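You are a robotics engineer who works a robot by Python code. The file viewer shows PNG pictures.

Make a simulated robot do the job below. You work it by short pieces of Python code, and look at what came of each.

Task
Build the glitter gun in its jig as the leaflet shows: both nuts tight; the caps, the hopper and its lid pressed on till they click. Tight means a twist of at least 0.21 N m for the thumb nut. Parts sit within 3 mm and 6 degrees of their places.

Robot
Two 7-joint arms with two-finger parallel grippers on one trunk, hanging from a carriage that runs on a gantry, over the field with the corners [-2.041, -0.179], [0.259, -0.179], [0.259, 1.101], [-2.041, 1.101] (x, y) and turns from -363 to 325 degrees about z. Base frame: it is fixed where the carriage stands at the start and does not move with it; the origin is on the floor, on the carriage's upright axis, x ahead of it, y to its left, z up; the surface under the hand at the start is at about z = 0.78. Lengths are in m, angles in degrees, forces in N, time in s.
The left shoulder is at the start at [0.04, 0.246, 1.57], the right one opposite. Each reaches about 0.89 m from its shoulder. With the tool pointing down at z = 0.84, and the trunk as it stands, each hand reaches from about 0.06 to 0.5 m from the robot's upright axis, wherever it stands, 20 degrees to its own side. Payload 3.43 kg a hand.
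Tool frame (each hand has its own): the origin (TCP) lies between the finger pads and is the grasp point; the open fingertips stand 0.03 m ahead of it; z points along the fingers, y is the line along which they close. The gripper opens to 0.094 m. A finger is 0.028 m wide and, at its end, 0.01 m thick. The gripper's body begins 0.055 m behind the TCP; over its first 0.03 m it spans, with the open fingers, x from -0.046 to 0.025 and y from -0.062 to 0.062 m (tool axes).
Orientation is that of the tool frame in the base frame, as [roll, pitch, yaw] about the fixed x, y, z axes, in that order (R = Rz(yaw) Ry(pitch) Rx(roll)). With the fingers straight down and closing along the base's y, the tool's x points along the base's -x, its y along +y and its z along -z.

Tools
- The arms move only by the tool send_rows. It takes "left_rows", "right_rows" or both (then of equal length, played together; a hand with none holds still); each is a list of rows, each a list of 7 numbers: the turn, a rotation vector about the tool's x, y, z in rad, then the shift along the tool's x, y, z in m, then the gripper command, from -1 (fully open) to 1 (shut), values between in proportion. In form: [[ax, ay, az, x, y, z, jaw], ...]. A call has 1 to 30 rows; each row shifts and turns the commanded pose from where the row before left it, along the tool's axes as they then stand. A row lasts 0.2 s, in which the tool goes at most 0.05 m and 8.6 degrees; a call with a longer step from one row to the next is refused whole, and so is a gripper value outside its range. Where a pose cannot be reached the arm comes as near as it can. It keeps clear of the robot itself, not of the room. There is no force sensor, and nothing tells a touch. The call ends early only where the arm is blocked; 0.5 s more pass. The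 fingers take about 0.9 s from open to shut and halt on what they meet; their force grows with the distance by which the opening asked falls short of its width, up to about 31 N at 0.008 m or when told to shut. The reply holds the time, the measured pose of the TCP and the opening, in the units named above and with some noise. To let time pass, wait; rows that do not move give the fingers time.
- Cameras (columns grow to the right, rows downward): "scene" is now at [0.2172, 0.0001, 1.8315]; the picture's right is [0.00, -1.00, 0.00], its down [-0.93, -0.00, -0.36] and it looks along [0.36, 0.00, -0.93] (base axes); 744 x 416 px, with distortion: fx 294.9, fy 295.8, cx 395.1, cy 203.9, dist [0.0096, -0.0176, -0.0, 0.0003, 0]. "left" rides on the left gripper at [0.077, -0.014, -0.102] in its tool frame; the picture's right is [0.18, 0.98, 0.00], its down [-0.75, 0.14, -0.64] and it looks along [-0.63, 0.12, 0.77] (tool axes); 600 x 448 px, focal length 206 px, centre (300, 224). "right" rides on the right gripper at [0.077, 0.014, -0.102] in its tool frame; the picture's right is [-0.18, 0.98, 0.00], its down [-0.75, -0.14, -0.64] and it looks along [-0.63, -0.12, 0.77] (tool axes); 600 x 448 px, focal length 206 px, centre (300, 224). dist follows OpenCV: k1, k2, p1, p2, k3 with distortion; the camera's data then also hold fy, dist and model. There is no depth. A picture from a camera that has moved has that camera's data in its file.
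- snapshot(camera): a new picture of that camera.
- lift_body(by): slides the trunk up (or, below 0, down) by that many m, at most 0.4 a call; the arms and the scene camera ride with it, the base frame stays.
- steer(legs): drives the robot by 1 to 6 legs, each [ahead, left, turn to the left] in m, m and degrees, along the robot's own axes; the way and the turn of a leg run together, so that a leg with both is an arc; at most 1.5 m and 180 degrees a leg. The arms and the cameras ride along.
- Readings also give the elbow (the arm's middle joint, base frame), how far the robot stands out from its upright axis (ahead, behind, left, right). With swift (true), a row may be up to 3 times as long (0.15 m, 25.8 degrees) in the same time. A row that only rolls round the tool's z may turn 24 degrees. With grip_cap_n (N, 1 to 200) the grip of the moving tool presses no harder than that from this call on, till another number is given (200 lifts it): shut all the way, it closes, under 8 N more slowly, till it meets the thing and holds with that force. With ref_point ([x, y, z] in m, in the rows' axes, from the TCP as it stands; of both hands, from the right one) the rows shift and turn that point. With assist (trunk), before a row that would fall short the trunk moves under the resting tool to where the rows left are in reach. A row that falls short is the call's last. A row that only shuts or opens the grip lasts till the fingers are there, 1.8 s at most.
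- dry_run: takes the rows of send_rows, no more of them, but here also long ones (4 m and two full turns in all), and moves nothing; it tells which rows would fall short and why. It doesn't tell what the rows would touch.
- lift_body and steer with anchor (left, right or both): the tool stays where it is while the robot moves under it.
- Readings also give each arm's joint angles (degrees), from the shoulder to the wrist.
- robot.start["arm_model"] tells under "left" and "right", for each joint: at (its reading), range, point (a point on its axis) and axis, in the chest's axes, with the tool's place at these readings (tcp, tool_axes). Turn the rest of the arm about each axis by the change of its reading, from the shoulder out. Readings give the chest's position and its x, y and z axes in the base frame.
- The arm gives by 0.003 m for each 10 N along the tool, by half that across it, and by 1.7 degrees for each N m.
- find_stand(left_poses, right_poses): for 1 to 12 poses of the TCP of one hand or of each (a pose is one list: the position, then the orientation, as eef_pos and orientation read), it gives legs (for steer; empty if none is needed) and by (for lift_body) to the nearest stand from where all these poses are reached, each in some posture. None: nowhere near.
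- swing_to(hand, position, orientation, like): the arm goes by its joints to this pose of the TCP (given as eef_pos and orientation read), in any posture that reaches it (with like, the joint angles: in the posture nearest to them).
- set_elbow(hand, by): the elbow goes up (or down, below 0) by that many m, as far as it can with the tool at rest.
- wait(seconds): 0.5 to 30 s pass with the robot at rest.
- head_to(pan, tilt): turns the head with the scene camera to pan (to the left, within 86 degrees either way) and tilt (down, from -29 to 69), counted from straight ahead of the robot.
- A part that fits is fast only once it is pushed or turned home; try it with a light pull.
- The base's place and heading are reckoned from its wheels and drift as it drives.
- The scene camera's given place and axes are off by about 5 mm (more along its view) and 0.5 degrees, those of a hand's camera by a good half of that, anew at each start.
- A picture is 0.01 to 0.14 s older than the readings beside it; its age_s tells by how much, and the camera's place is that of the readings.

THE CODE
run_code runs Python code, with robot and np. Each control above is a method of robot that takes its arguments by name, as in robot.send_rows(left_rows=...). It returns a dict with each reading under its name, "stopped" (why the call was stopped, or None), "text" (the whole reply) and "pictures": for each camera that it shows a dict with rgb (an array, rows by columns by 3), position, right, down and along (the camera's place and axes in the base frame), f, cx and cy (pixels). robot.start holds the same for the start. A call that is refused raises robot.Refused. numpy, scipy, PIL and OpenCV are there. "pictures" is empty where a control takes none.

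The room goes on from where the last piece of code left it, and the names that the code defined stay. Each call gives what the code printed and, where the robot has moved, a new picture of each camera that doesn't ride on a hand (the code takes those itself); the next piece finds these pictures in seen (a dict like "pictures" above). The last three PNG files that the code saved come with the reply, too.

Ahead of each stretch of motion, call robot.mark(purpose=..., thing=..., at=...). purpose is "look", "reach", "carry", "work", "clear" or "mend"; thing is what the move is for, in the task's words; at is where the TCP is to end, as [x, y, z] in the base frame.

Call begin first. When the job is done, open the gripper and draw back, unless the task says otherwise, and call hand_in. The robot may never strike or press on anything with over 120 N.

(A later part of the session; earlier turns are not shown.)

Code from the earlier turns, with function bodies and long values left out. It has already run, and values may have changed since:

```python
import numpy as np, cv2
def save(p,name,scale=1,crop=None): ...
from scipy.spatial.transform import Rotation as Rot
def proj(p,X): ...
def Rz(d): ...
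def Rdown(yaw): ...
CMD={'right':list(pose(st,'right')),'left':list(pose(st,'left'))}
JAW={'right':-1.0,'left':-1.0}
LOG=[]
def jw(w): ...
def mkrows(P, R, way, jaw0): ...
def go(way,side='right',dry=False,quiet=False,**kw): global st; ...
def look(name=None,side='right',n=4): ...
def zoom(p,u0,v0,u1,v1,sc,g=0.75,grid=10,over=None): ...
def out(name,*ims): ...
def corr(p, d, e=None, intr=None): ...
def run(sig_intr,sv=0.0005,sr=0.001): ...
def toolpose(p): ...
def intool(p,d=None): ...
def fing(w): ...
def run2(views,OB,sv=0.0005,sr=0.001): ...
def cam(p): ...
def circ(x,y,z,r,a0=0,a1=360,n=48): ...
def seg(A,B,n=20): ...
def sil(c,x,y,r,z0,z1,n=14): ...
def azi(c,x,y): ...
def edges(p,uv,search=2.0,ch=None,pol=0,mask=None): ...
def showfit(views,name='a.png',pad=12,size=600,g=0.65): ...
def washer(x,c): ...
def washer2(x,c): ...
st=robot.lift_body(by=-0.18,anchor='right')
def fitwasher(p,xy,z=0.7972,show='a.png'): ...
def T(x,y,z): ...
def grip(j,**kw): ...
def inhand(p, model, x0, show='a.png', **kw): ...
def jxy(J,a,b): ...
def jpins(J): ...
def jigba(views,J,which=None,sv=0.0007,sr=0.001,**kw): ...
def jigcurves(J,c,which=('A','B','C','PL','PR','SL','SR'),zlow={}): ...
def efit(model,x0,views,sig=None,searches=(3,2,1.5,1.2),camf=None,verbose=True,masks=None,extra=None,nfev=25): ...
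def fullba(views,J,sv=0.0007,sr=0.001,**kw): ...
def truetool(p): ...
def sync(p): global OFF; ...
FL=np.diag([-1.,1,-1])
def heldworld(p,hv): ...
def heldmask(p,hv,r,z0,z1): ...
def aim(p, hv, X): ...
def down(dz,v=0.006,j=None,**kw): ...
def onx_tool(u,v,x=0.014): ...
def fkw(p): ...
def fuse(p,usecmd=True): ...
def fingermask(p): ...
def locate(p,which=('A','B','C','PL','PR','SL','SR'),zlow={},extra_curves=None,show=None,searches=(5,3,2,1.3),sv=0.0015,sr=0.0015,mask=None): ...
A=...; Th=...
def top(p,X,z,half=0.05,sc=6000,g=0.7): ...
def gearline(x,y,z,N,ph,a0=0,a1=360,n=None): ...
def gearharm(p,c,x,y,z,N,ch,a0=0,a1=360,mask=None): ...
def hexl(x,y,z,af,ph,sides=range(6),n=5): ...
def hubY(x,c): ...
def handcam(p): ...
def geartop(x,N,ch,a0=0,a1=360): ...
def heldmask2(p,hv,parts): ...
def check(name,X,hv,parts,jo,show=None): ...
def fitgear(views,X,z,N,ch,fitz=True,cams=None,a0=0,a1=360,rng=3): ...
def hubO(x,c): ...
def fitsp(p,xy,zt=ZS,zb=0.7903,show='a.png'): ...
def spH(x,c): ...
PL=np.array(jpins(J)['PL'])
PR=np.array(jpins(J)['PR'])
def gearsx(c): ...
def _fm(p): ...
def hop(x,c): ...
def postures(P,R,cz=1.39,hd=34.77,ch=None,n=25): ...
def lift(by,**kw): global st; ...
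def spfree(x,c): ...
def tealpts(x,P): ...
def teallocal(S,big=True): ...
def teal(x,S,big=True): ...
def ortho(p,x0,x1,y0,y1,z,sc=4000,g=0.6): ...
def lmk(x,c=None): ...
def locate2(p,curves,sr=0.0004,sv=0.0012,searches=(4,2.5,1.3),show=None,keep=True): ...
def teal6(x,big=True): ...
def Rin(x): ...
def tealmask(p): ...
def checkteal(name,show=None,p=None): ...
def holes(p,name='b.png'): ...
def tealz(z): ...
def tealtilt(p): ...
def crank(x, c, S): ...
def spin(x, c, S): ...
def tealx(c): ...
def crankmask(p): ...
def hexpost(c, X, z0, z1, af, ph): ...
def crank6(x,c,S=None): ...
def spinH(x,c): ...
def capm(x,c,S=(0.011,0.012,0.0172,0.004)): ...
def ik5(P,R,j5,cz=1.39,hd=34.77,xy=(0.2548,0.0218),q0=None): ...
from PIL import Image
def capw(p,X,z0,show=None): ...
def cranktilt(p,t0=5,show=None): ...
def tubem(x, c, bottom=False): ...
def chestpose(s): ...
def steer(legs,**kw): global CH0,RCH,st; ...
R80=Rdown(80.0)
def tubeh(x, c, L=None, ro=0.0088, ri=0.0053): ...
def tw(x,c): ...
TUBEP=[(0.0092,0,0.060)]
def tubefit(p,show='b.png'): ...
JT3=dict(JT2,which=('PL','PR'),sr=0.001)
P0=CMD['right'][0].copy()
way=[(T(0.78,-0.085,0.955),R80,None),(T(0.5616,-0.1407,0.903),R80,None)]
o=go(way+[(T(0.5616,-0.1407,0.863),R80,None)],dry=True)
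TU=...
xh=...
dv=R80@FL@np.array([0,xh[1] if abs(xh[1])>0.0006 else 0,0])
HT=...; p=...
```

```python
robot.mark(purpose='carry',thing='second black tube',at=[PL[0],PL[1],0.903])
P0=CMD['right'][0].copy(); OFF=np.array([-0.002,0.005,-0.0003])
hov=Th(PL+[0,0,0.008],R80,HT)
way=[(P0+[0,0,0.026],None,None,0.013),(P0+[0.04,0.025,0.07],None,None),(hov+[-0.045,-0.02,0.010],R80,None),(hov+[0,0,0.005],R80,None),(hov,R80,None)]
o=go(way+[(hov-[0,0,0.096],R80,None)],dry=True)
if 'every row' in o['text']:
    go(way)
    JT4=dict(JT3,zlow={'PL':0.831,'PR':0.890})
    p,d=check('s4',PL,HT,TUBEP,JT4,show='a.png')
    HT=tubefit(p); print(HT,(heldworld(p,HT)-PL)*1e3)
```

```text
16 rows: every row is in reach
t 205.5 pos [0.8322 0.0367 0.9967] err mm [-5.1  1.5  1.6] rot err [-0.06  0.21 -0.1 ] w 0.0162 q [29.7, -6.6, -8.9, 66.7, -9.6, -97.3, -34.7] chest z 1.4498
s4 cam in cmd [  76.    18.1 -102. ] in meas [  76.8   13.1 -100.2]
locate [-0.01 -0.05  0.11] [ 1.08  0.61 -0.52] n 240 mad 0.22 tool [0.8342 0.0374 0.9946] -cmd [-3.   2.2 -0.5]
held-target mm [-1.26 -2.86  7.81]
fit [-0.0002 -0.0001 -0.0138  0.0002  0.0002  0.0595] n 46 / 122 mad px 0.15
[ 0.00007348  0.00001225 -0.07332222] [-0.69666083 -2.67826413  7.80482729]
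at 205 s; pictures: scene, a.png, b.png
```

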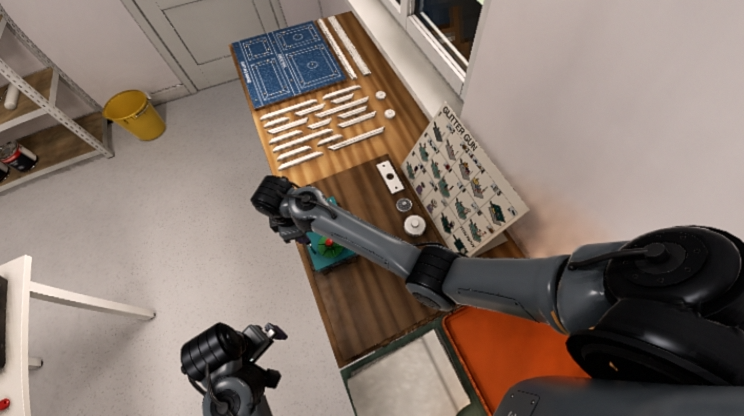

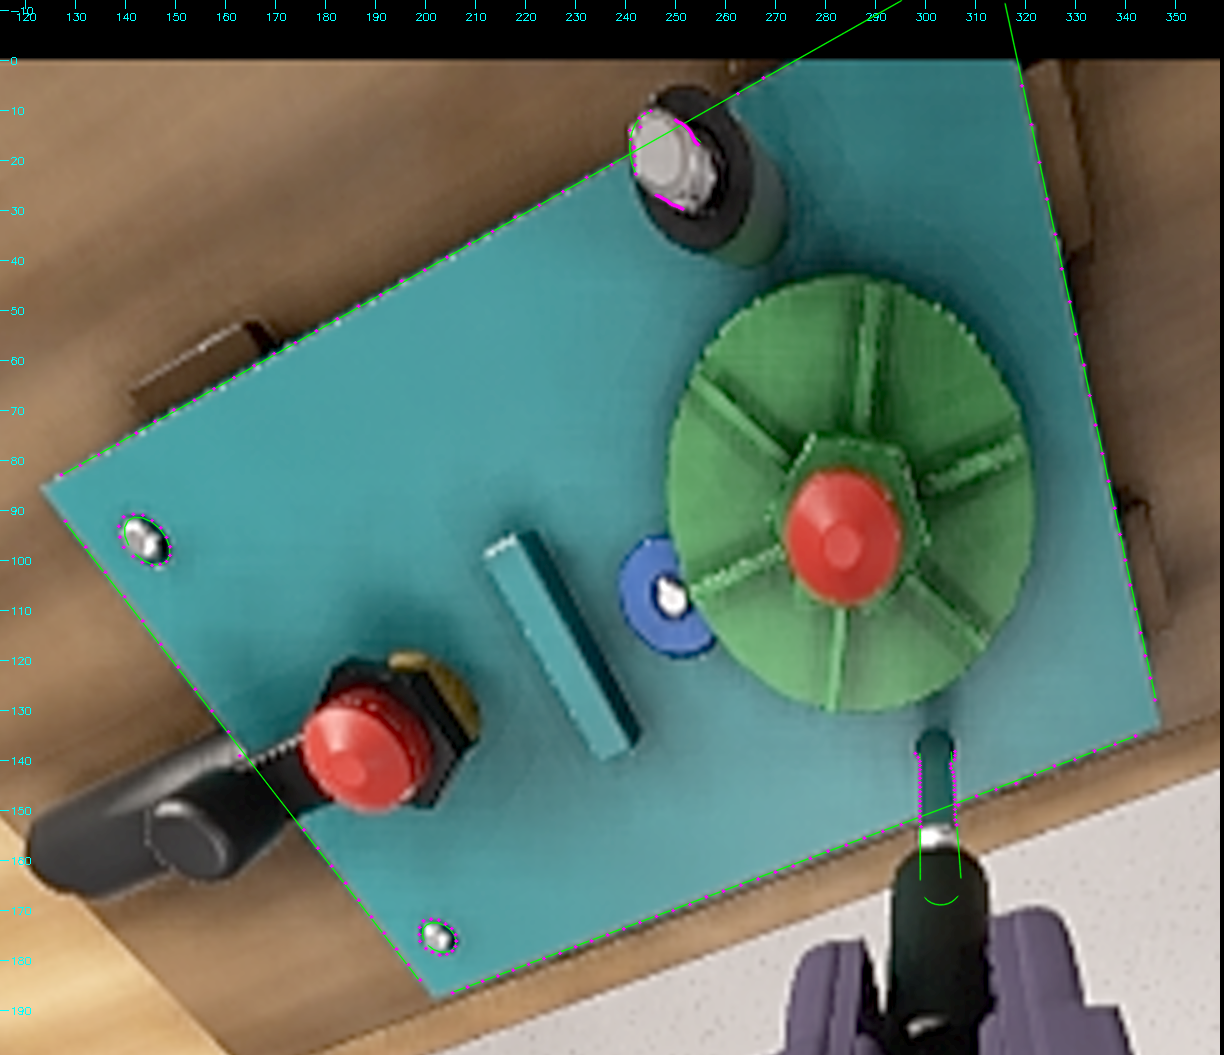

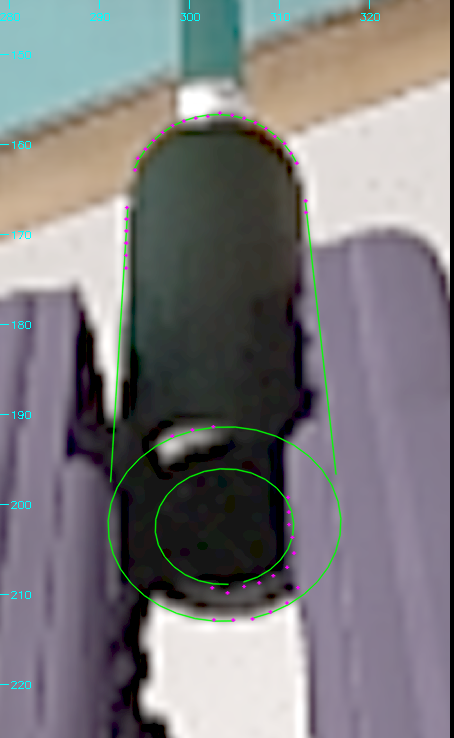

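```python
go([(aim(p,HT,PL+[0,0,0.003]),R80,None,0.004)])
p,d=check('s5',PL,HT,TUBEP,JT4)
if np.hypot(*d[:2])<1.3:
    P0=CMD['right'][0]-[d[0]*0.8e-3,d[1]*0.8e-3,0]
    go([(P0-[0,0,0.001],R80,None),(P0-[0,0,0.015],R80,None,0.004)])
    p,d=check('s6',PL,HT,TUBEP,JT4); print(tubefit(p))
```

```text
t 206.1 pos [0.8327 0.0391 0.9918] err mm [-5.3  1.2  1.5] rot err [-0.16  0.23 -0.1 ] w 0.0162 q [30.1, -6.7, -9.2, 65.2, -9.4, -96.2, -34.5] chest z 1.4498
s5 cam in cmd [  76.8   19.2 -102.4] in meas [  77.4   14.  -100.6]
locate [-0.08 -0.04  0.08] [ 2.03  1.6  -0.73] n 238 mad 0.2 tool [0.8348 0.0405 0.99  ] -cmd [-3.2  2.6 -0.3]
held-target mm [-0.11  0.43  3.23]
t 207.5 pos [0.8339 0.0382 0.9763] err mm [-4.2  0.6  1. ] rot err [-0.16  0.23 -0.1 ] w 0.0162 q [30.3, -6.5, -9.5, 62.7, -9.3, -93.8, -34.4] chest z 1.4498
s6 cam in cmd [  75.9   18.  -102.7] in meas [  76.2   14.1 -101.4]
locate [-0.03 -0.05  0.08] [ 1.53  1.4  -0.15] n 210 mad 0.22 tool [0.8355 0.0407 0.9759] -cmd [-2.6  3.1  0.6]
held-target mm [  0.5    0.57 -10.92]
fit [-0.0002 -0.0002 -0.0138  0.0003  0.0002  0.0595] n 44 / 122 mad px 0.16
[ 0.00009731  0.00002618 -0.07333712]
at 207 s; pictures: scene, b.png
```

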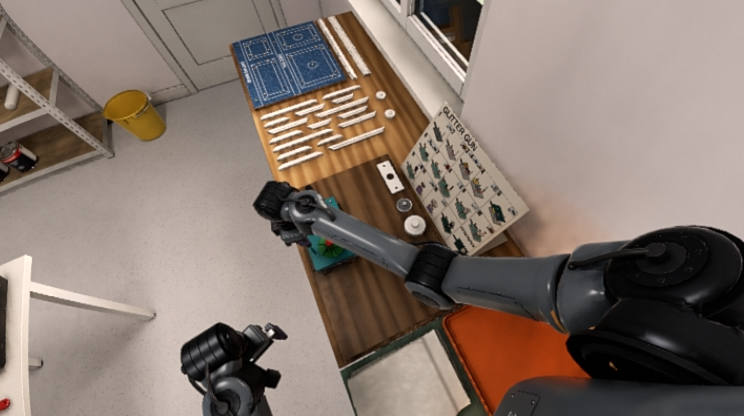

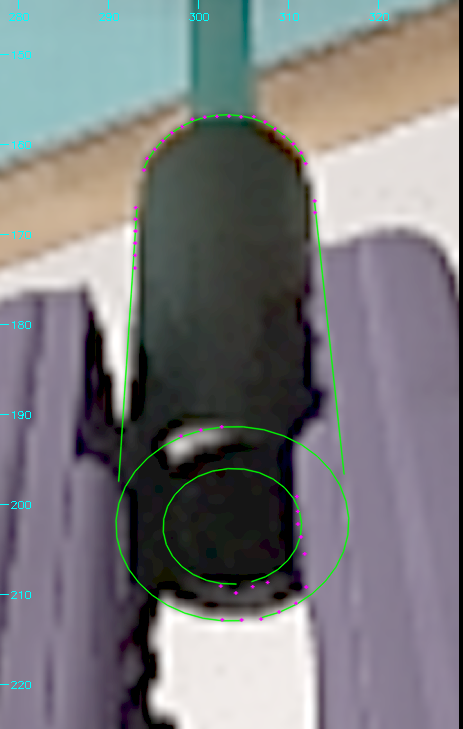

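```python
go([(aim(p,HT,[PL[0],PL[1],0.8286-0.0005]),R80,None,0.014)])
p,d=check('s7',[PL[0],PL[1],0.8286],HT,TUBEP,JT4); print(tubefit(p,None))
V_={q['name']:q for q in LOG}
def bridge(x,c,S):
    # x: centre x,y, top z, yaw deg ; S: length,width,thickness,hole spacing,small r,big r
    R=Rz(x[3]); o=np.array(x[:3]); cl=R.T@(np.array(c['position'])-o); L,W,Tk=S[0]/2,S[1]/2,S[2]
    ks=[seg([-L+.003,s*W,0],[L-.003,s*W,0],36) for s in(-1,1)]+[seg([s*L,-W+.003,0],[s*L,W-.003,0],16) for s in(-1,1)]
    ks+=[circ(s*S[3]/2,0,0,S[4],n=16) for s in(-1,1)]+[circ(0,0,0,S[5],n=32)]
    return [k@R.T+o for k in ks]
ims=[]
for n in ['r1b','r2','m1','m4','d6','k6']:
    q=V_[n]; c=cam(q); print(n,np.round(c['position'],3)); ims.append(top(q,[1.004,-0.2985],0.797,half=0.08,sc=2800))
Image.fromarray(np.vstack([np.hstack(ims[:3]),np.hstack(ims[3:])])).save('a.png')
```

```text
t 209.0 pos [0.8353 0.0396 0.9025] err mm [-2.2  2.6  1.7] rot err [-0.06  0.21 -0.1 ] w 0.0162 q [32.7, -5.9, -11.4, 47.3, -8.3, -80.5, -34.2] chest z 1.4498
s7 cam in cmd [  75.5   18.1 -103.9] in meas [  77.9   15.7 -102. ]
locate [-0.03  0.04  0.02] [ 2.09  1.76 -0.12] n 124 mad 0.16 tool [0.8354 0.0408 0.9025] -cmd [-2.2  3.8  1.6]
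held-target mm [0.19 0.59 0.55]
fit [-0.0002 -0.0003 -0.0139  0.0002  0.0004  0.0595] n 33 / 122 mad px 0.18
[-0.00004057  0.00010785 -0.07336398]
r1b [ 0.793 -0.312  1.07 ]
r2 [ 0.636 -0.374  1.008]
m1 [ 1.012 -0.098  0.976]
m4 [ 0.997 -0.091  1.034]
d6 [ 0.8   -0.001  0.96 ]
k6 [0.845 0.01  1.065]
at 209 s; pictures: scene, a.png
```

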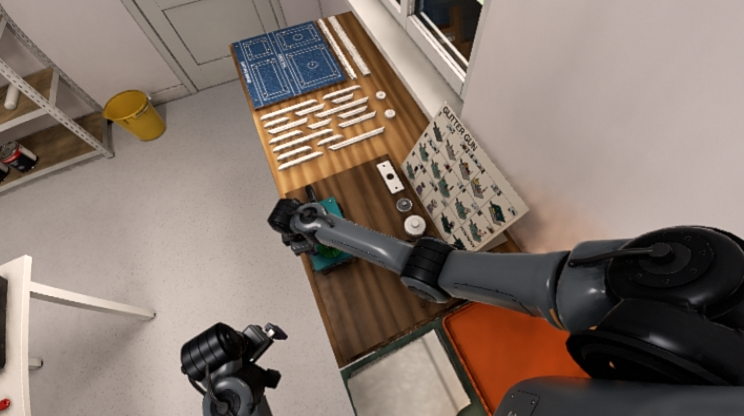

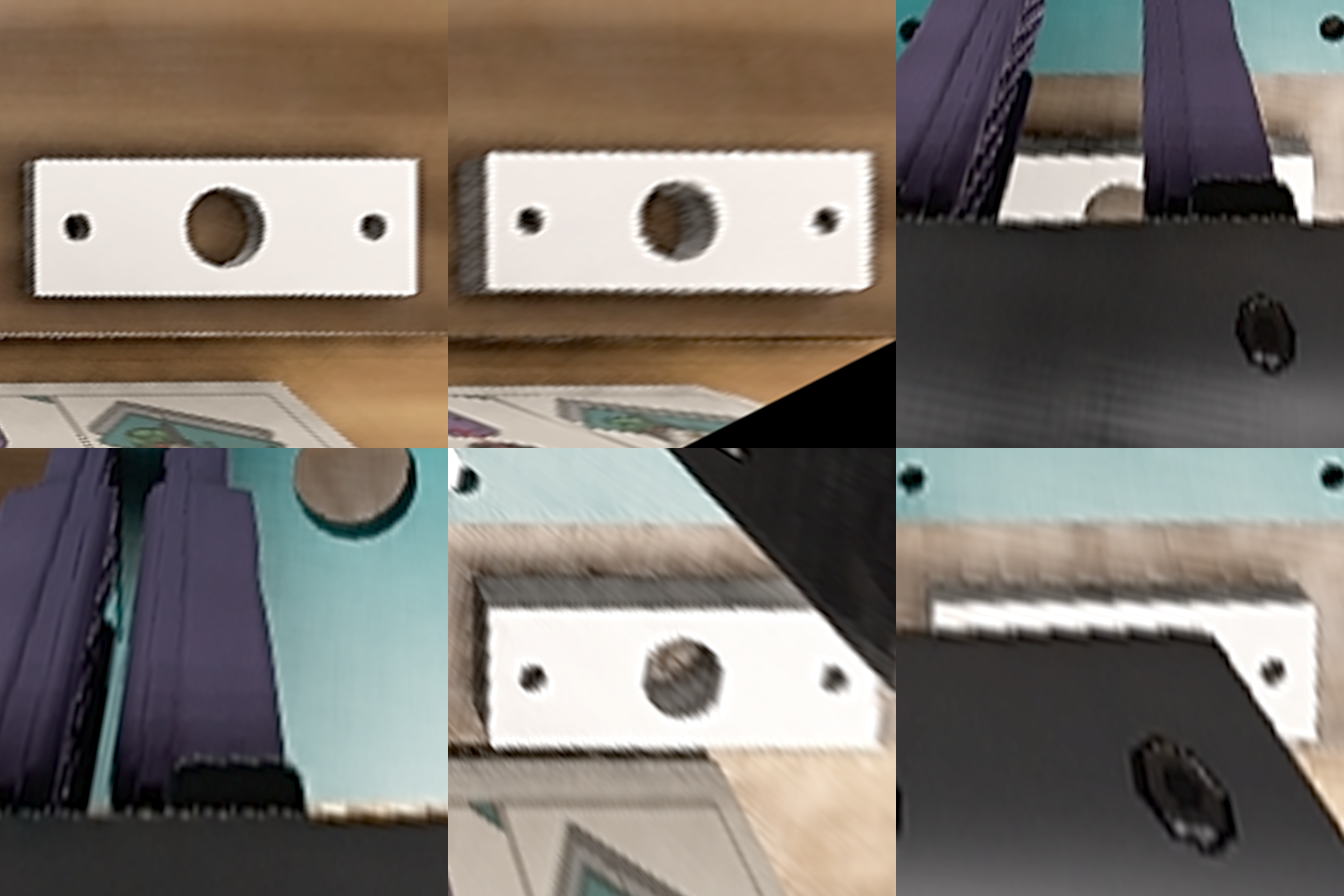

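```python
vs=[V_['r1b'],V_['r2'],V_['d6']]
xb=efit(lambda x,c:bridge(x[:4],c,[x[4],x[5],0.007,x[6],x[7],x[8]]),[1.0045,-0.2995,0.7975,0,0.138,0.05,0.1057,0.0052,0.0145],vs[:1],masks=[_fm(q) for q in vs],sig=[.005,.005,.0003,3,.003,.003,.0002,.001,.001],searches=(4,3,2,1.2)); showfit(vs[:1],'a.png',size=1000)
ch,hd=chestpose(st); Rc=Rz(hd)
Rt_=Rc@np.array([[0,0,1.],[1,0,0],[0,1,0]]).T   # tool x up, y ahead, z to the left
Rt_=Rc@np.column_stack([[0,0,1.],[1,0,0],[0,1,0]])
for h in (0.25,0.32,0.38,0.44,0.50):
    Pt_=ch+Rc@[0,0.0,-h]
    rows,_,_,_=mkrows(*CMD['right'],[(ch+Rc@[0.3,-0.2,-0.4],Rt_,None,0.3,60),(Pt_,Rt_,None,0.1)],JAW['right'])
    print(h,robot.dry_run(right_rows=rows)['text'])
```

```text
fit [ 1.0042 -0.2998  0.7974  0.1255  0.1359  0.0483  0.1056  0.0047  0.0143] n 168 / 168 mad px 0.07
0.25 right hand would fall short: row 2, 3, 4, 5, 6, 7 (row 2: joint 4, 5, 6 at its end (1 is at the shoulder); short by 0.081 m and 37.0 degrees; the last pose is in reach with the trunk moved by 0.05 m; with assist the robot looks for a place from which the rows are in reach)
0.32 right hand would fall short: row 2, 3, 4, 5, 6, 7 (row 2: joint 4, 5, 6 at its end (1 is at the shoulder); short by 0.081 m and 37.0 degrees; another posture of the arm reaches the last pose; with assist the robot looks for a place from which the rows are in reach)
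0.38 right hand would fall short: row 2, 3, 4, 5, 6, 7 (row 2: joint 4, 5, 6 at its end (1 is at the shoulder); short by 0.081 m and 37.0 degrees; another posture of the arm reaches the last pose; with assist the robot looks for a place from which the rows are in reach)
0.44 right hand would fall short: row 2, 3, 4, 5, 6, 7 (row 2: joint 4, 5, 6 at its end (1 is at the shoulder); short by 0.081 m and 37.0 degrees; another posture of the arm reaches the last pose; with assist the robot looks for a place from which the rows are in reach)
0.5 right hand would fall short: row 2, 3, 4, 5, 6, 7 (row 2: joint 4, 5, 6 at its end (1 is at the shoulder); short by 0.081 m and 37.0 degrees; another posture of the arm reaches the last pose; with assist the robot looks for a place from which the rows are in reach)
at 209 s; pictures: scene, a.png
```

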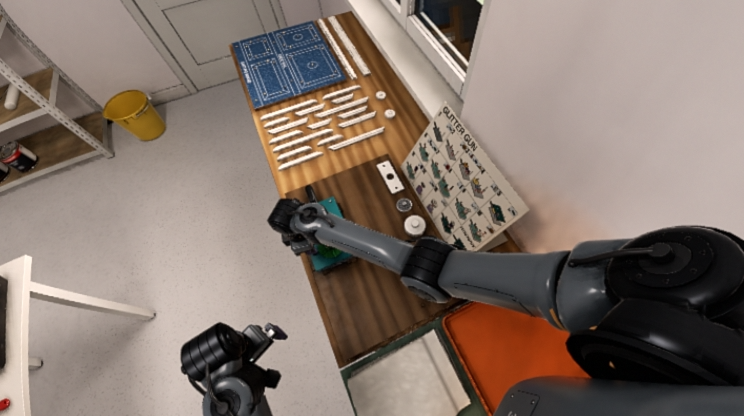

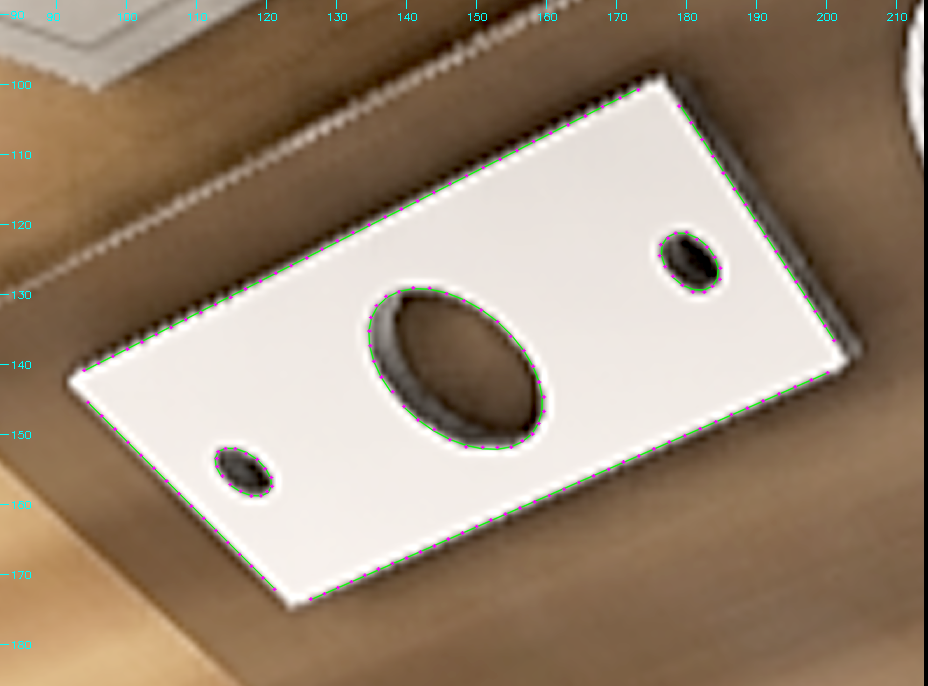

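```python
BRS=[0.136,0.0483,0.007,0.1056,0.0048,0.0143]; BR=np.array([1.0042,-0.2998,0.7974,0.13])
robot.mark(purpose='clear',thing='second black tube',at=[PL[0],PL[1],0.957])
P0=CMD['right'][0].copy()
go([(P0,None,jw(0.034)),(P0,None,None),(P0+[0,0,0.055],None,None,0.028)])
p=look('s8'); locate(p,**dict(JT3,zlow={'PL':0.892,'PR':0.892}))
x=efit(lambda x,c:tubeh([x[0],x[1],x[2],0,0,x[2]-0.8286],c,ro=0.0089),[PL[0],PL[1],0.888],[p],masks=[_fm(p)],sig=[.0006,.0006,.003]); save(p,'g.png',2)
OFF=np.array([-0.003,0.002,0.0])
RB0=Rdown(0.0)
way=[(T(0.86,-0.01,0.985),Rdown(68),jw(0.066)),(T(BR[0],BR[1],1.0),RB0,None)]
o=go(way+[(T(BR[0],BR[1],0.961),RB0,None)],dry=True)
if 'every row' in o['text']:
    robot.mark(purpose='reach',thing='white bridge',at=[BR[0],BR[1],0.822])
    go(way); lift(-0.14)
    p=look('t1'); fuse(p); save(p,'h.png',2)
    x=efit(lambda x,c:bridge(x,c,BRS),BR,[p],masks=[_fm(p)],sig=[.005,.005,.003,3],searches=(6,4,2,1.2)); showfit([p],'a.png',size=900)
```

```text
t 210.6 pos [0.8333 0.0401 0.9571] err mm [-4.2  3.1  1.3] rot err [-0.08  0.12 -0.1 ] w 0.0342 q [30.5, -6.2, -10.1, 59.3, -9.7, -90.5, -33.6] chest z 1.4498
s8 cam in cmd [  74.5   17.9 -102.9] in meas [  77.1   13.2 -101.4]
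locate [ 0.05 -0.09  0.1 ] [ 1.19  1.56 -2.23] n 225 mad 0.24 tool [0.8355 0.0418 0.9548] -cmd [-2.1  4.8 -1.1]
fit [0.8347 0.0402 0.8882] n 103 / 122 mad px 0.25
12 rows: every row is in reach
t 213.3 pos [ 1.0013 -0.2993  1.0026] err mm [-5.9  2.5  2.6] rot err [ 0.2  0.4 -0.3] w 0.0663 q [40.3, 15.1, 17.2, 47.6, 11.6, -90.6, -9.3] chest z 1.4498
lift None chest [0.2516, -0.1001, 1.3104] tcp [1.0018, -0.299, 0.8626] err [-5.4  2.8  2.6] [40.6, 14.9, 16.6, 47.4, 15.1, -90.5, -12.4]
t1 cam in cmd [  80.9   18.1 -105.2] in meas [  76.2   15.5 -102. ]
fused [ 1.0033 -0.2991  0.8613] spread [1.3 1.4 2.2]
fit [ 1.0036 -0.2987  0.7973  0.0788] n 168 / 168 mad px 0.22
at 216 s; pictures: scene, g.png, h.png, a.png
```

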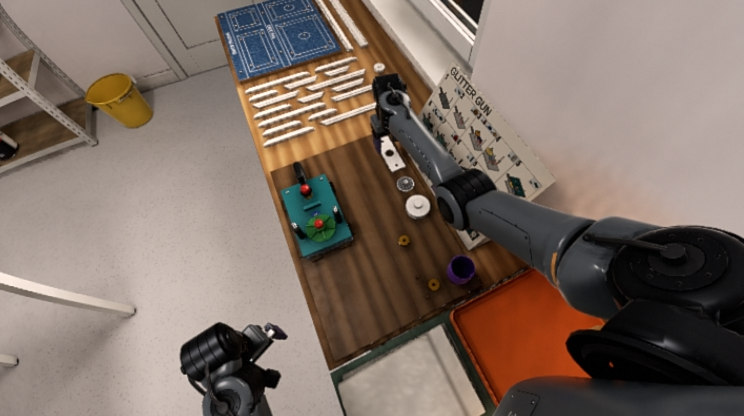

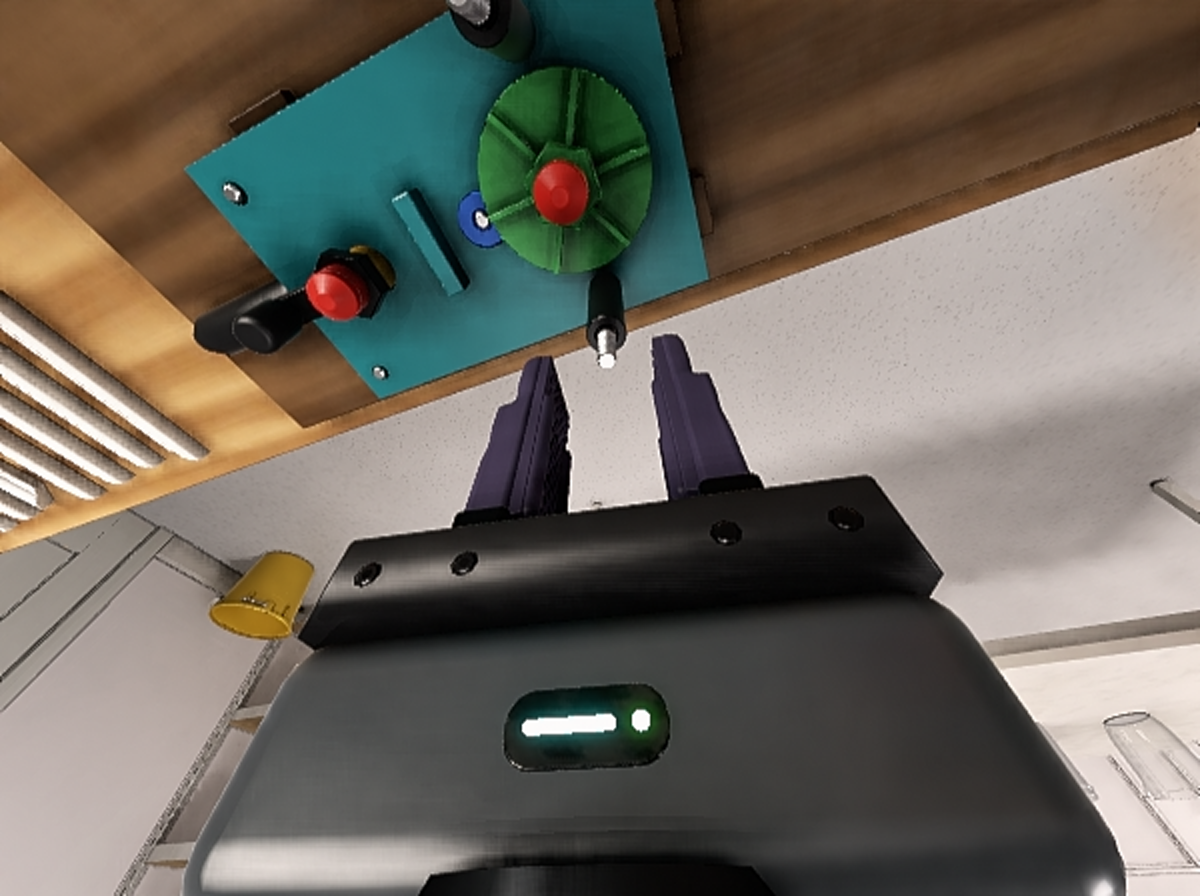

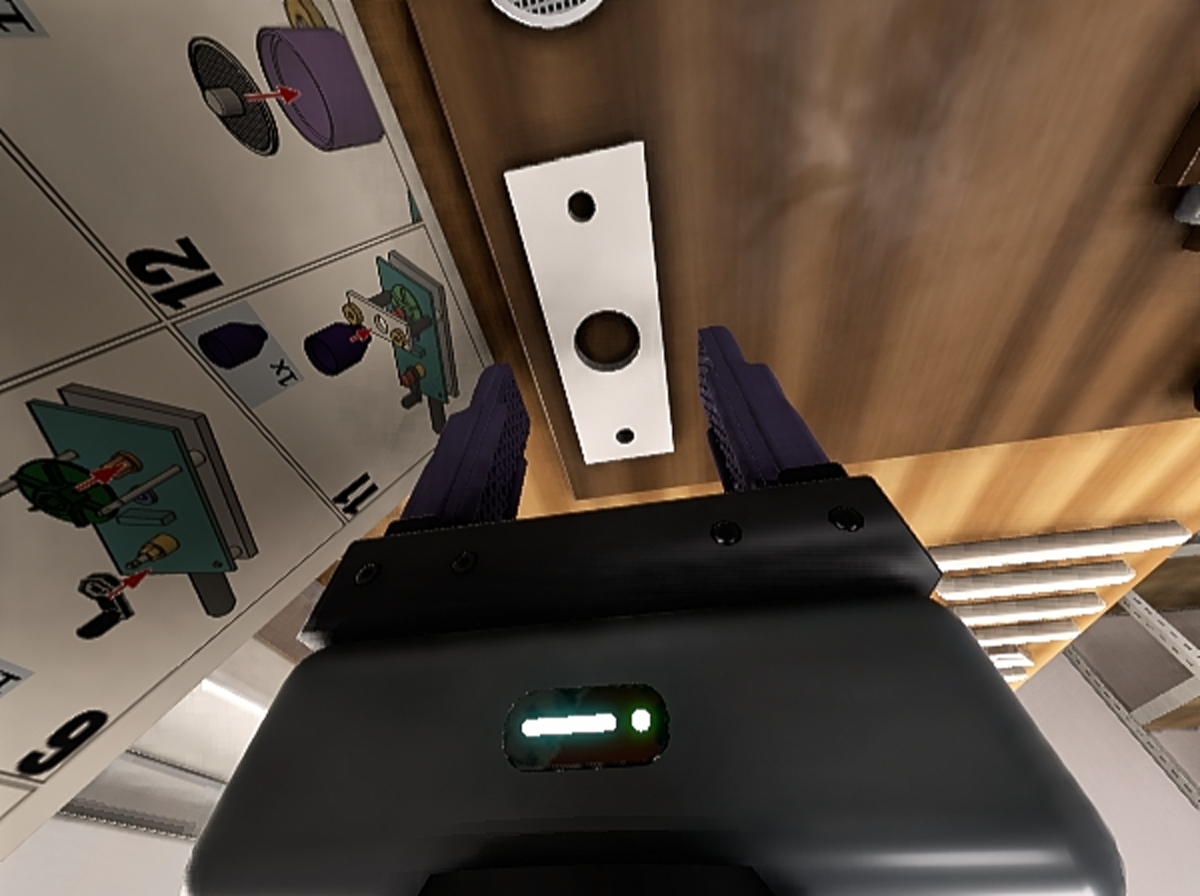

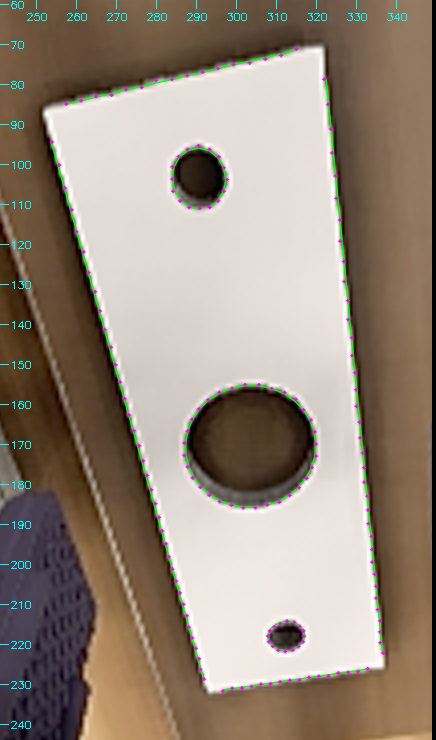

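```python
BR=x.copy()
def brlow(t,c):
    a=azi(c,BR[0],BR[1]); return [(circ(BR[0],BR[1],BR[2]-t[0],0.0143,a+130,a+230,20),dict())]
print('thickness',efit(brlow,[0.0065],[p],searches=(1.5,1.0)))
way=[(T(BR[0],BR[1],BR[2]+0.030-0.0038),Rdown(0.1),None,0.013)]
o=go(way,dry=True)
if 'every row' in o['text']:
    go(way)
    p=look('t2'); fuse(p)
    xh=inhand(p,lambda x,c:bridge(x,c,BRS),[0,0,-0.026,0],masks=[_fm(p)],searches=(5,3,2,1.2),sig=[.004,.004,.003,3],show=None); showfit([p],'a.png',size=900)
```

```text
fit [0.0072] n 20 / 20 mad px 0.11
thickness [0.00715911]
3 rows: every row is in reach
t 216.6 pos [ 1.0016 -0.2986  0.8243] err mm [-5.9  2.8  2.1] rot err [ 0.1  0.4 -0.1] w 0.0663 q [42.1, 14.8, 18.1, 39.2, 13.6, -83.4, -11.7] chest z 1.3103
t2 cam in cmd [  82.1   17.5 -104.5] in meas [  76.9   14.8 -101.8]
fused [ 1.0029 -0.299   0.8233] spread [1.6 1.2 2.1]
fit [ 0.0025 -0.0003 -0.0257  0.1269] n 144 / 168 mad px 0.33
at 217 s; pictures: scene, a.png
```

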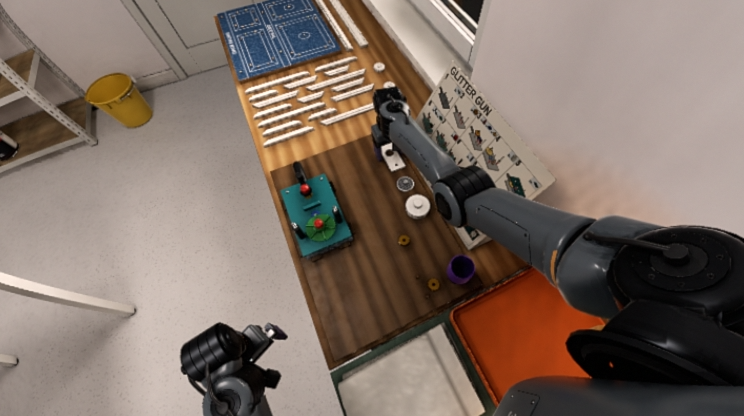

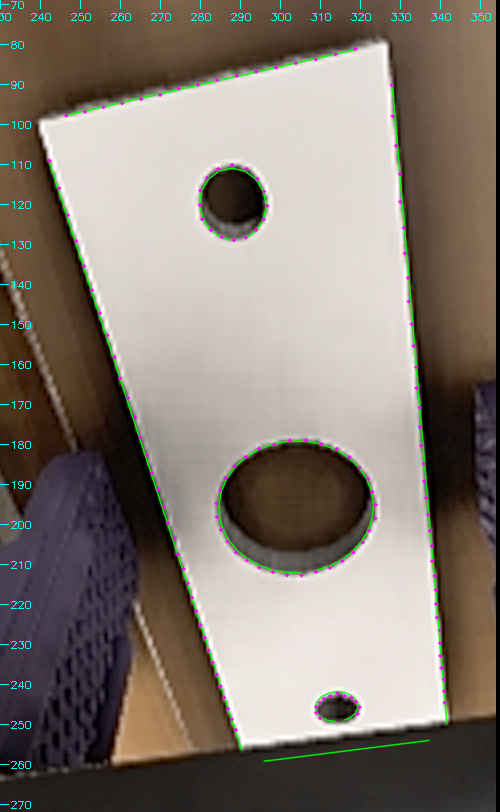

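```python
P1=CMD['right'][0]+[0.002,-0.0003,-0.0015]
go([(P1,None,1.0),(P1,None,1.0)])
def bridge6(x,c,S=None):
    S=BRS if S is None else S
    R=Rot.from_rotvec(np.radians([x[4],x[5],0])).as_matrix()@Rz(x[3])
    return [k@R.T+np.array(x[:3]) for k in bridge([0,0,0,0],c,S)]
p=look('t3'); fuse(p)
xh=inhand(p,bridge6,[0.0005,0,-0.0243,0,0,0],masks=[_fm(p)],searches=(4,2,1.2),sig=[.004,.004,.003,3,2,2],show=None)
if abs(st['right_gripper_width']-0.047)<0.003:
    robot.mark(purpose='carry',thing='white bridge',at=[A[0],A[1],0.92])
    go([(CMD['right'][0]+[-0.004,0.004,0.03],None,None,0.015)])
    p=look('t4'); fuse(p)
    xh=inhand(p,bridge6,xh,masks=[_fm(p)],searches=(4,2,1.2),sig=[.004,.004,.003,3,2,2],show=None); showfit([p],'a.png',size=900)
```

```text
t 217.8 pos [ 1.0037 -0.2991  0.8233] err mm [-5.8  2.6  2.6] rot err [ 0.1  0.4 -0.1] w 0.0471 q [42.7, 15.0, 18.2, 37.8, 13.3, -82.7, -11.5] chest z 1.3103
t3 cam in cmd [  82.9   17.  -103.4] in meas [  77.8   14.5 -100.2]
fused [ 1.0045 -0.2996  0.8215] spread [1.8 1.1 1.9]
fit [-0.0011 -0.     -0.0246  0.278   0.3014 -0.7767] n 123 / 168 mad px 0.28
t 218.9 pos [ 1.0008 -0.2951  0.854 ] err mm [-4.7  2.6  3.3] rot err [ 0.1  0.4 -0.1] w 0.0471 q [40.6, 14.5, 16.7, 46.3, 15.0, -89.2, -11.9] chest z 1.3103
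t4 cam in cmd [  80.3   19.5 -104.4] in meas [  76.3   17.  -100.5]
fused [ 1.0021 -0.2948  0.8523] spread [1.  1.7 2.3]
fit [-0.0015 -0.0001 -0.024   0.2393  1.5017 -0.6564] n 119 / 168 mad px 0.3
at 219 s; pictures: scene, a.png
```

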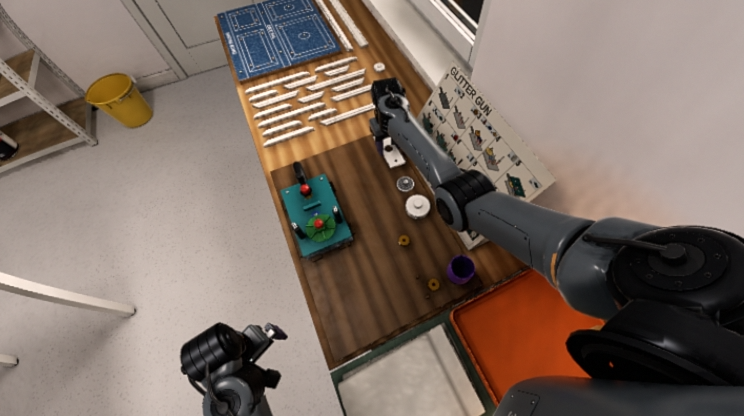

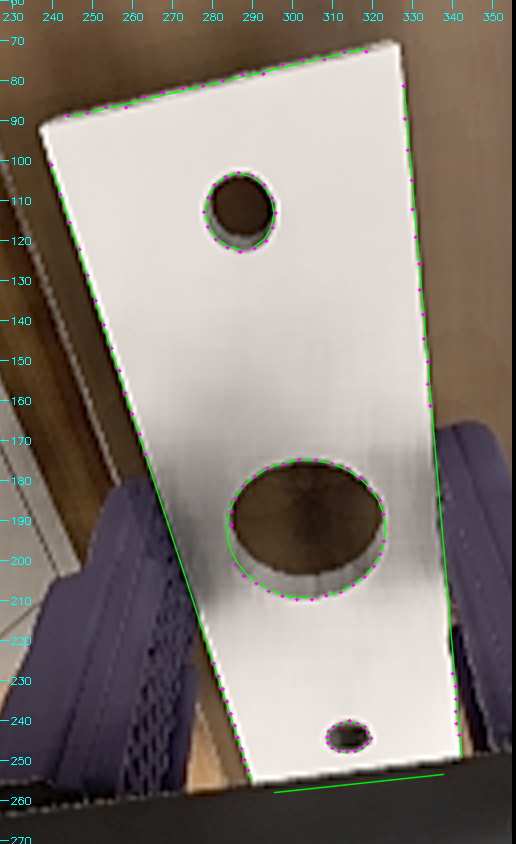

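```python
XB=xh.copy(); HB=np.array([xh[0],xh[1],xh[2]-0.007])
lift(0.14)
RBr=Rdown(89.95); OFF=np.array([-0.0025,0.004,0.0])
MID=(PL+PR)/2
hov=Th(MID+[0,0,0.008],RBr,HB)
way=[(hov+[0.012,-0.02,0.014],Rdown(84),None),(hov+[0,0,0.005],RBr,None),(hov,RBr,None)]
o=go(way+[(hov-[0,0,0.035],RBr,None)],dry=True)
def brmask(p,xh):
    R=Rot.from_rotvec(np.radians([xh[4],xh[5],0])).as_matrix()@Rz(xh[3])
    pts=np.array([[sx*0.068,sy*0.0242,z] for sx in(-1,1) for sy in(-1,1) for z in(0,-0.007)])@R.T+xh[:3]
    m=np.zeros((448,600),np.uint8); cv2.fillConvexPoly(m,cv2.convexHull(np.round(proj(handcam(p),pts)).astype(np.int32)),1); return cv2.dilate(m,np.ones((5,5),np.uint8))>0
def brcheck(name,show=None,show2=None):
    global XB
    p=look(name,n=6)
    XB=inhand(p,bridge6,XB,masks=[_fm(p)],searches=(3,2,1.2),sig=[.002,.002,.002,1,2,1],show=None)
    if show2: showfit([p],show2,size=900)
    p['mask']=brmask(p,XB); locate(p,**dict(JT3,zlow={'PL':0.892,'PR':0.892}),show=show)
    R=Rot.from_rotvec(np.radians([XB[4],XB[5],0])).as_matrix()@Rz(XB[3]); ds=[]
    for s_,Pp in((-1,PR),(1,PL)):
        ds.append((heldworld(p,R@[s_*BRS[3]/2,0,-0.007]+XB[:3])-Pp)*1e3)
    print('near hole-PR',np.round(ds[0],2),'far hole-PL',np.round(ds[1],2)); return p,np.array(ds)
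if 'every row' in o['text']:
    go(way); p,ds=brcheck('t5','a.png','b.png'); save(p,'h.png',2)
```

```text
lift None chest [0.2518, -0.0994, 1.4494] tcp [1.0008, -0.2952, 0.9924] err [-4.7  2.5  1.7] [40.6, 14.4, 16.7, 46.3, 15.6, -89.1, -12.5]
14 rows: every row is in reach
t 224.1 pos [ 0.8331 -0.0134  0.9563] err mm [-4.2  1.9  3.8] rot err [ 0.    0.1  -0.05] w 0.0471 q [24.5, -3.5, -5.1, 68.8, -14.5, -93.9, -44.5] chest z 1.4495
t5 cam in cmd [  75.4   19.2 -104.6] in meas [  77.3   15.1 -100.8]
fit [-0.0016 -0.0001 -0.0239  0.3685  2.636  -0.7652] n 116 / 168 mad px 0.32
locate [ 0.03 -0.02  0.08] [2.47 2.39 0.29] n 118 mad 0.29 tool [ 0.8345 -0.0115  0.9554] -cmd [-2.8  3.8  2.9]
near hole-PR [-0.53 -0.31 10.41] far hole-PL [-0.93 -0.43 11.66]
at 224 s; pictures: scene, b.png, a.png, h.png
```

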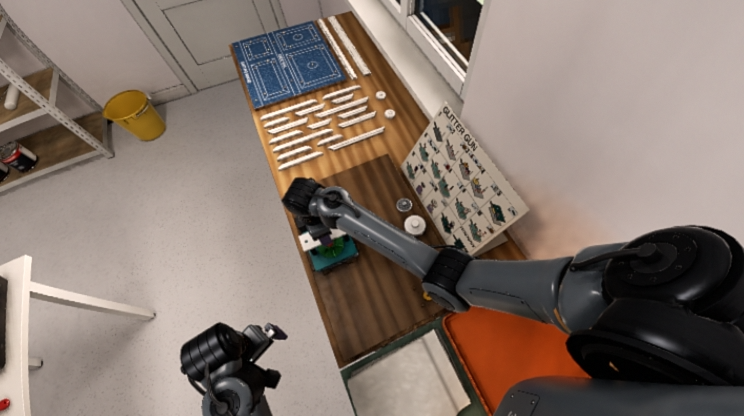

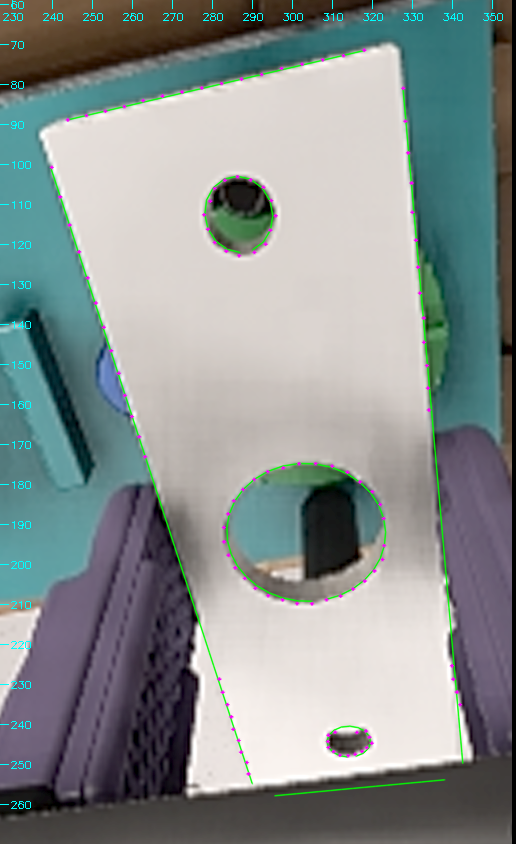

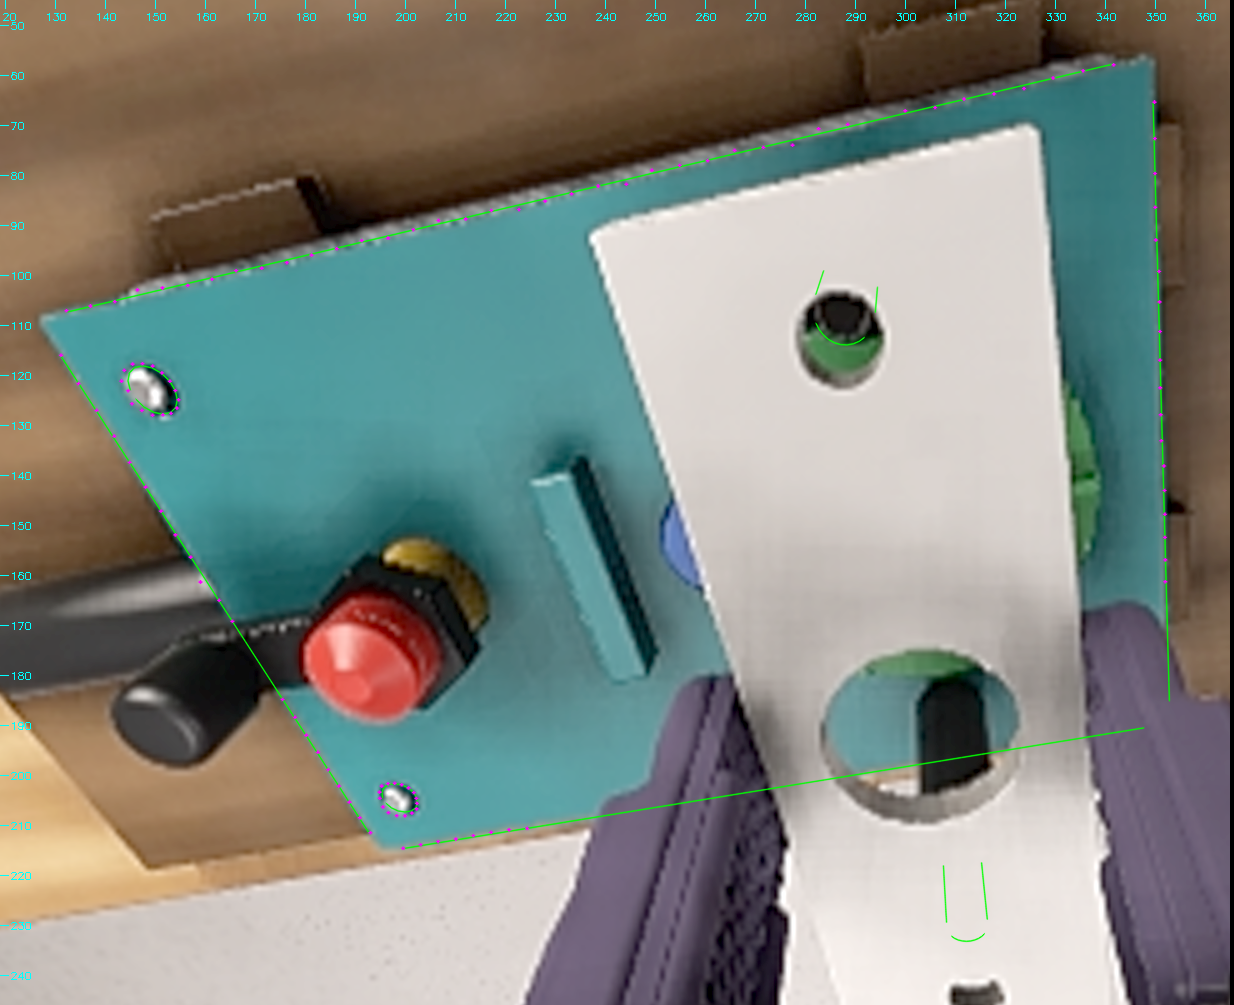

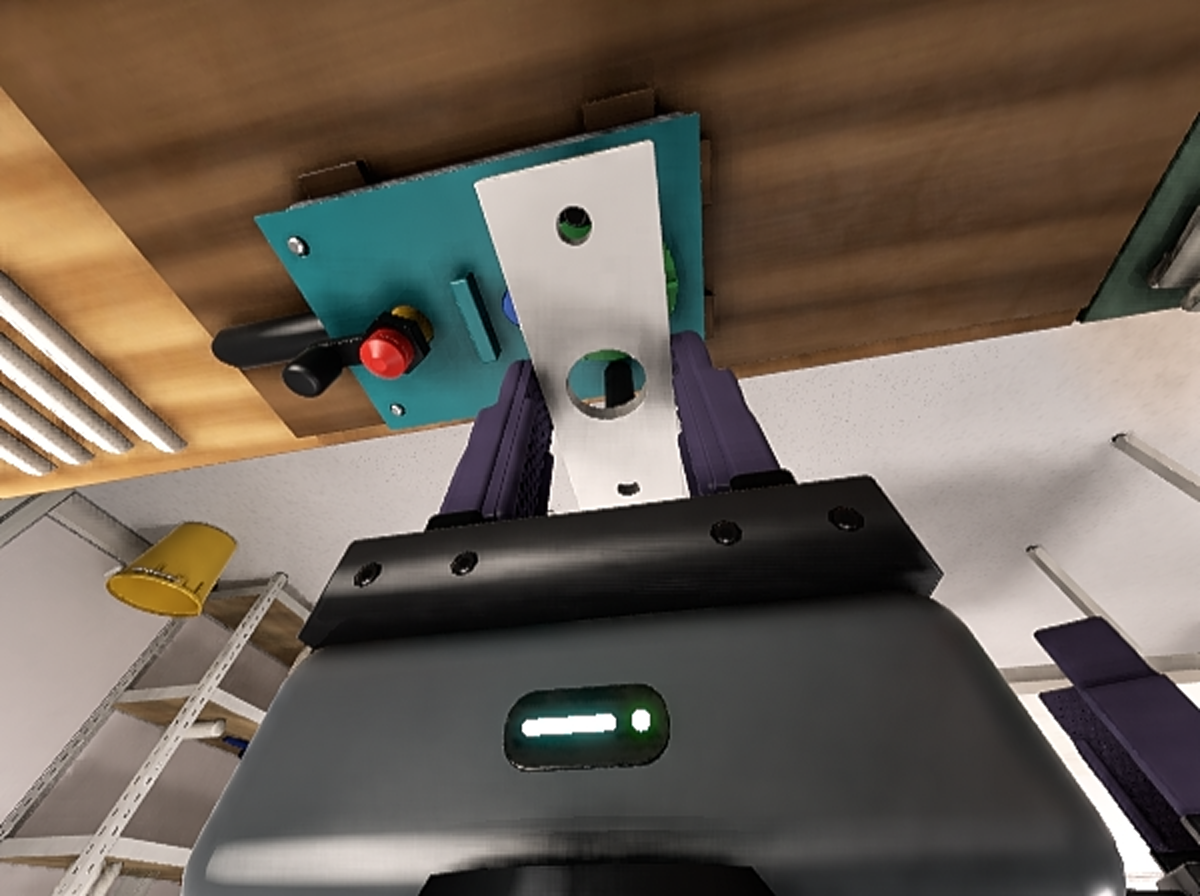

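```python
RBr=Rdown(89.8)
dm=ds.mean(0)*1e-3
go([(CMD['right'][0]-dm+[0,0,0.0025],RBr,None,0.005)])
p,ds=brcheck('t6',None,'b.png')
out('a.png',zoom(p,265,95,310,135,18,g=0.6,over=[(proj(cam(p),circ(PR[0],PR[1],PR[2]-0.001,0.004)),(255,0,0),'l')]))
```

```text
t 224.8 pos [ 0.8346 -0.0126  0.9472] err mm [-3.4  2.3  3.2] rot err [ 0.   0.3 -0.1] w 0.0471 q [25.0, -3.3, -5.5, 66.7, -14.2, -92.2, -44.4] chest z 1.4494
t6 cam in cmd [  75.    15.2 -104. ] in meas [  77.4   12.2 -100.7]
fit [-0.0017 -0.0001 -0.0238  0.3704  2.8705 -0.7827] n 116 / 168 mad px 0.32
locate [ 0.01 -0.02  0.14] [-0.83  2.8   0.6 ] n 116 mad 0.28 tool [ 0.8358 -0.0102  0.9467] -cmd [-2.2  4.8  2.7]
near hole-PR [0.73 1.07 1.7 ] far hole-PL [0.49 0.95 3.15]
at 225 s; pictures: scene, b.png, a.png
```

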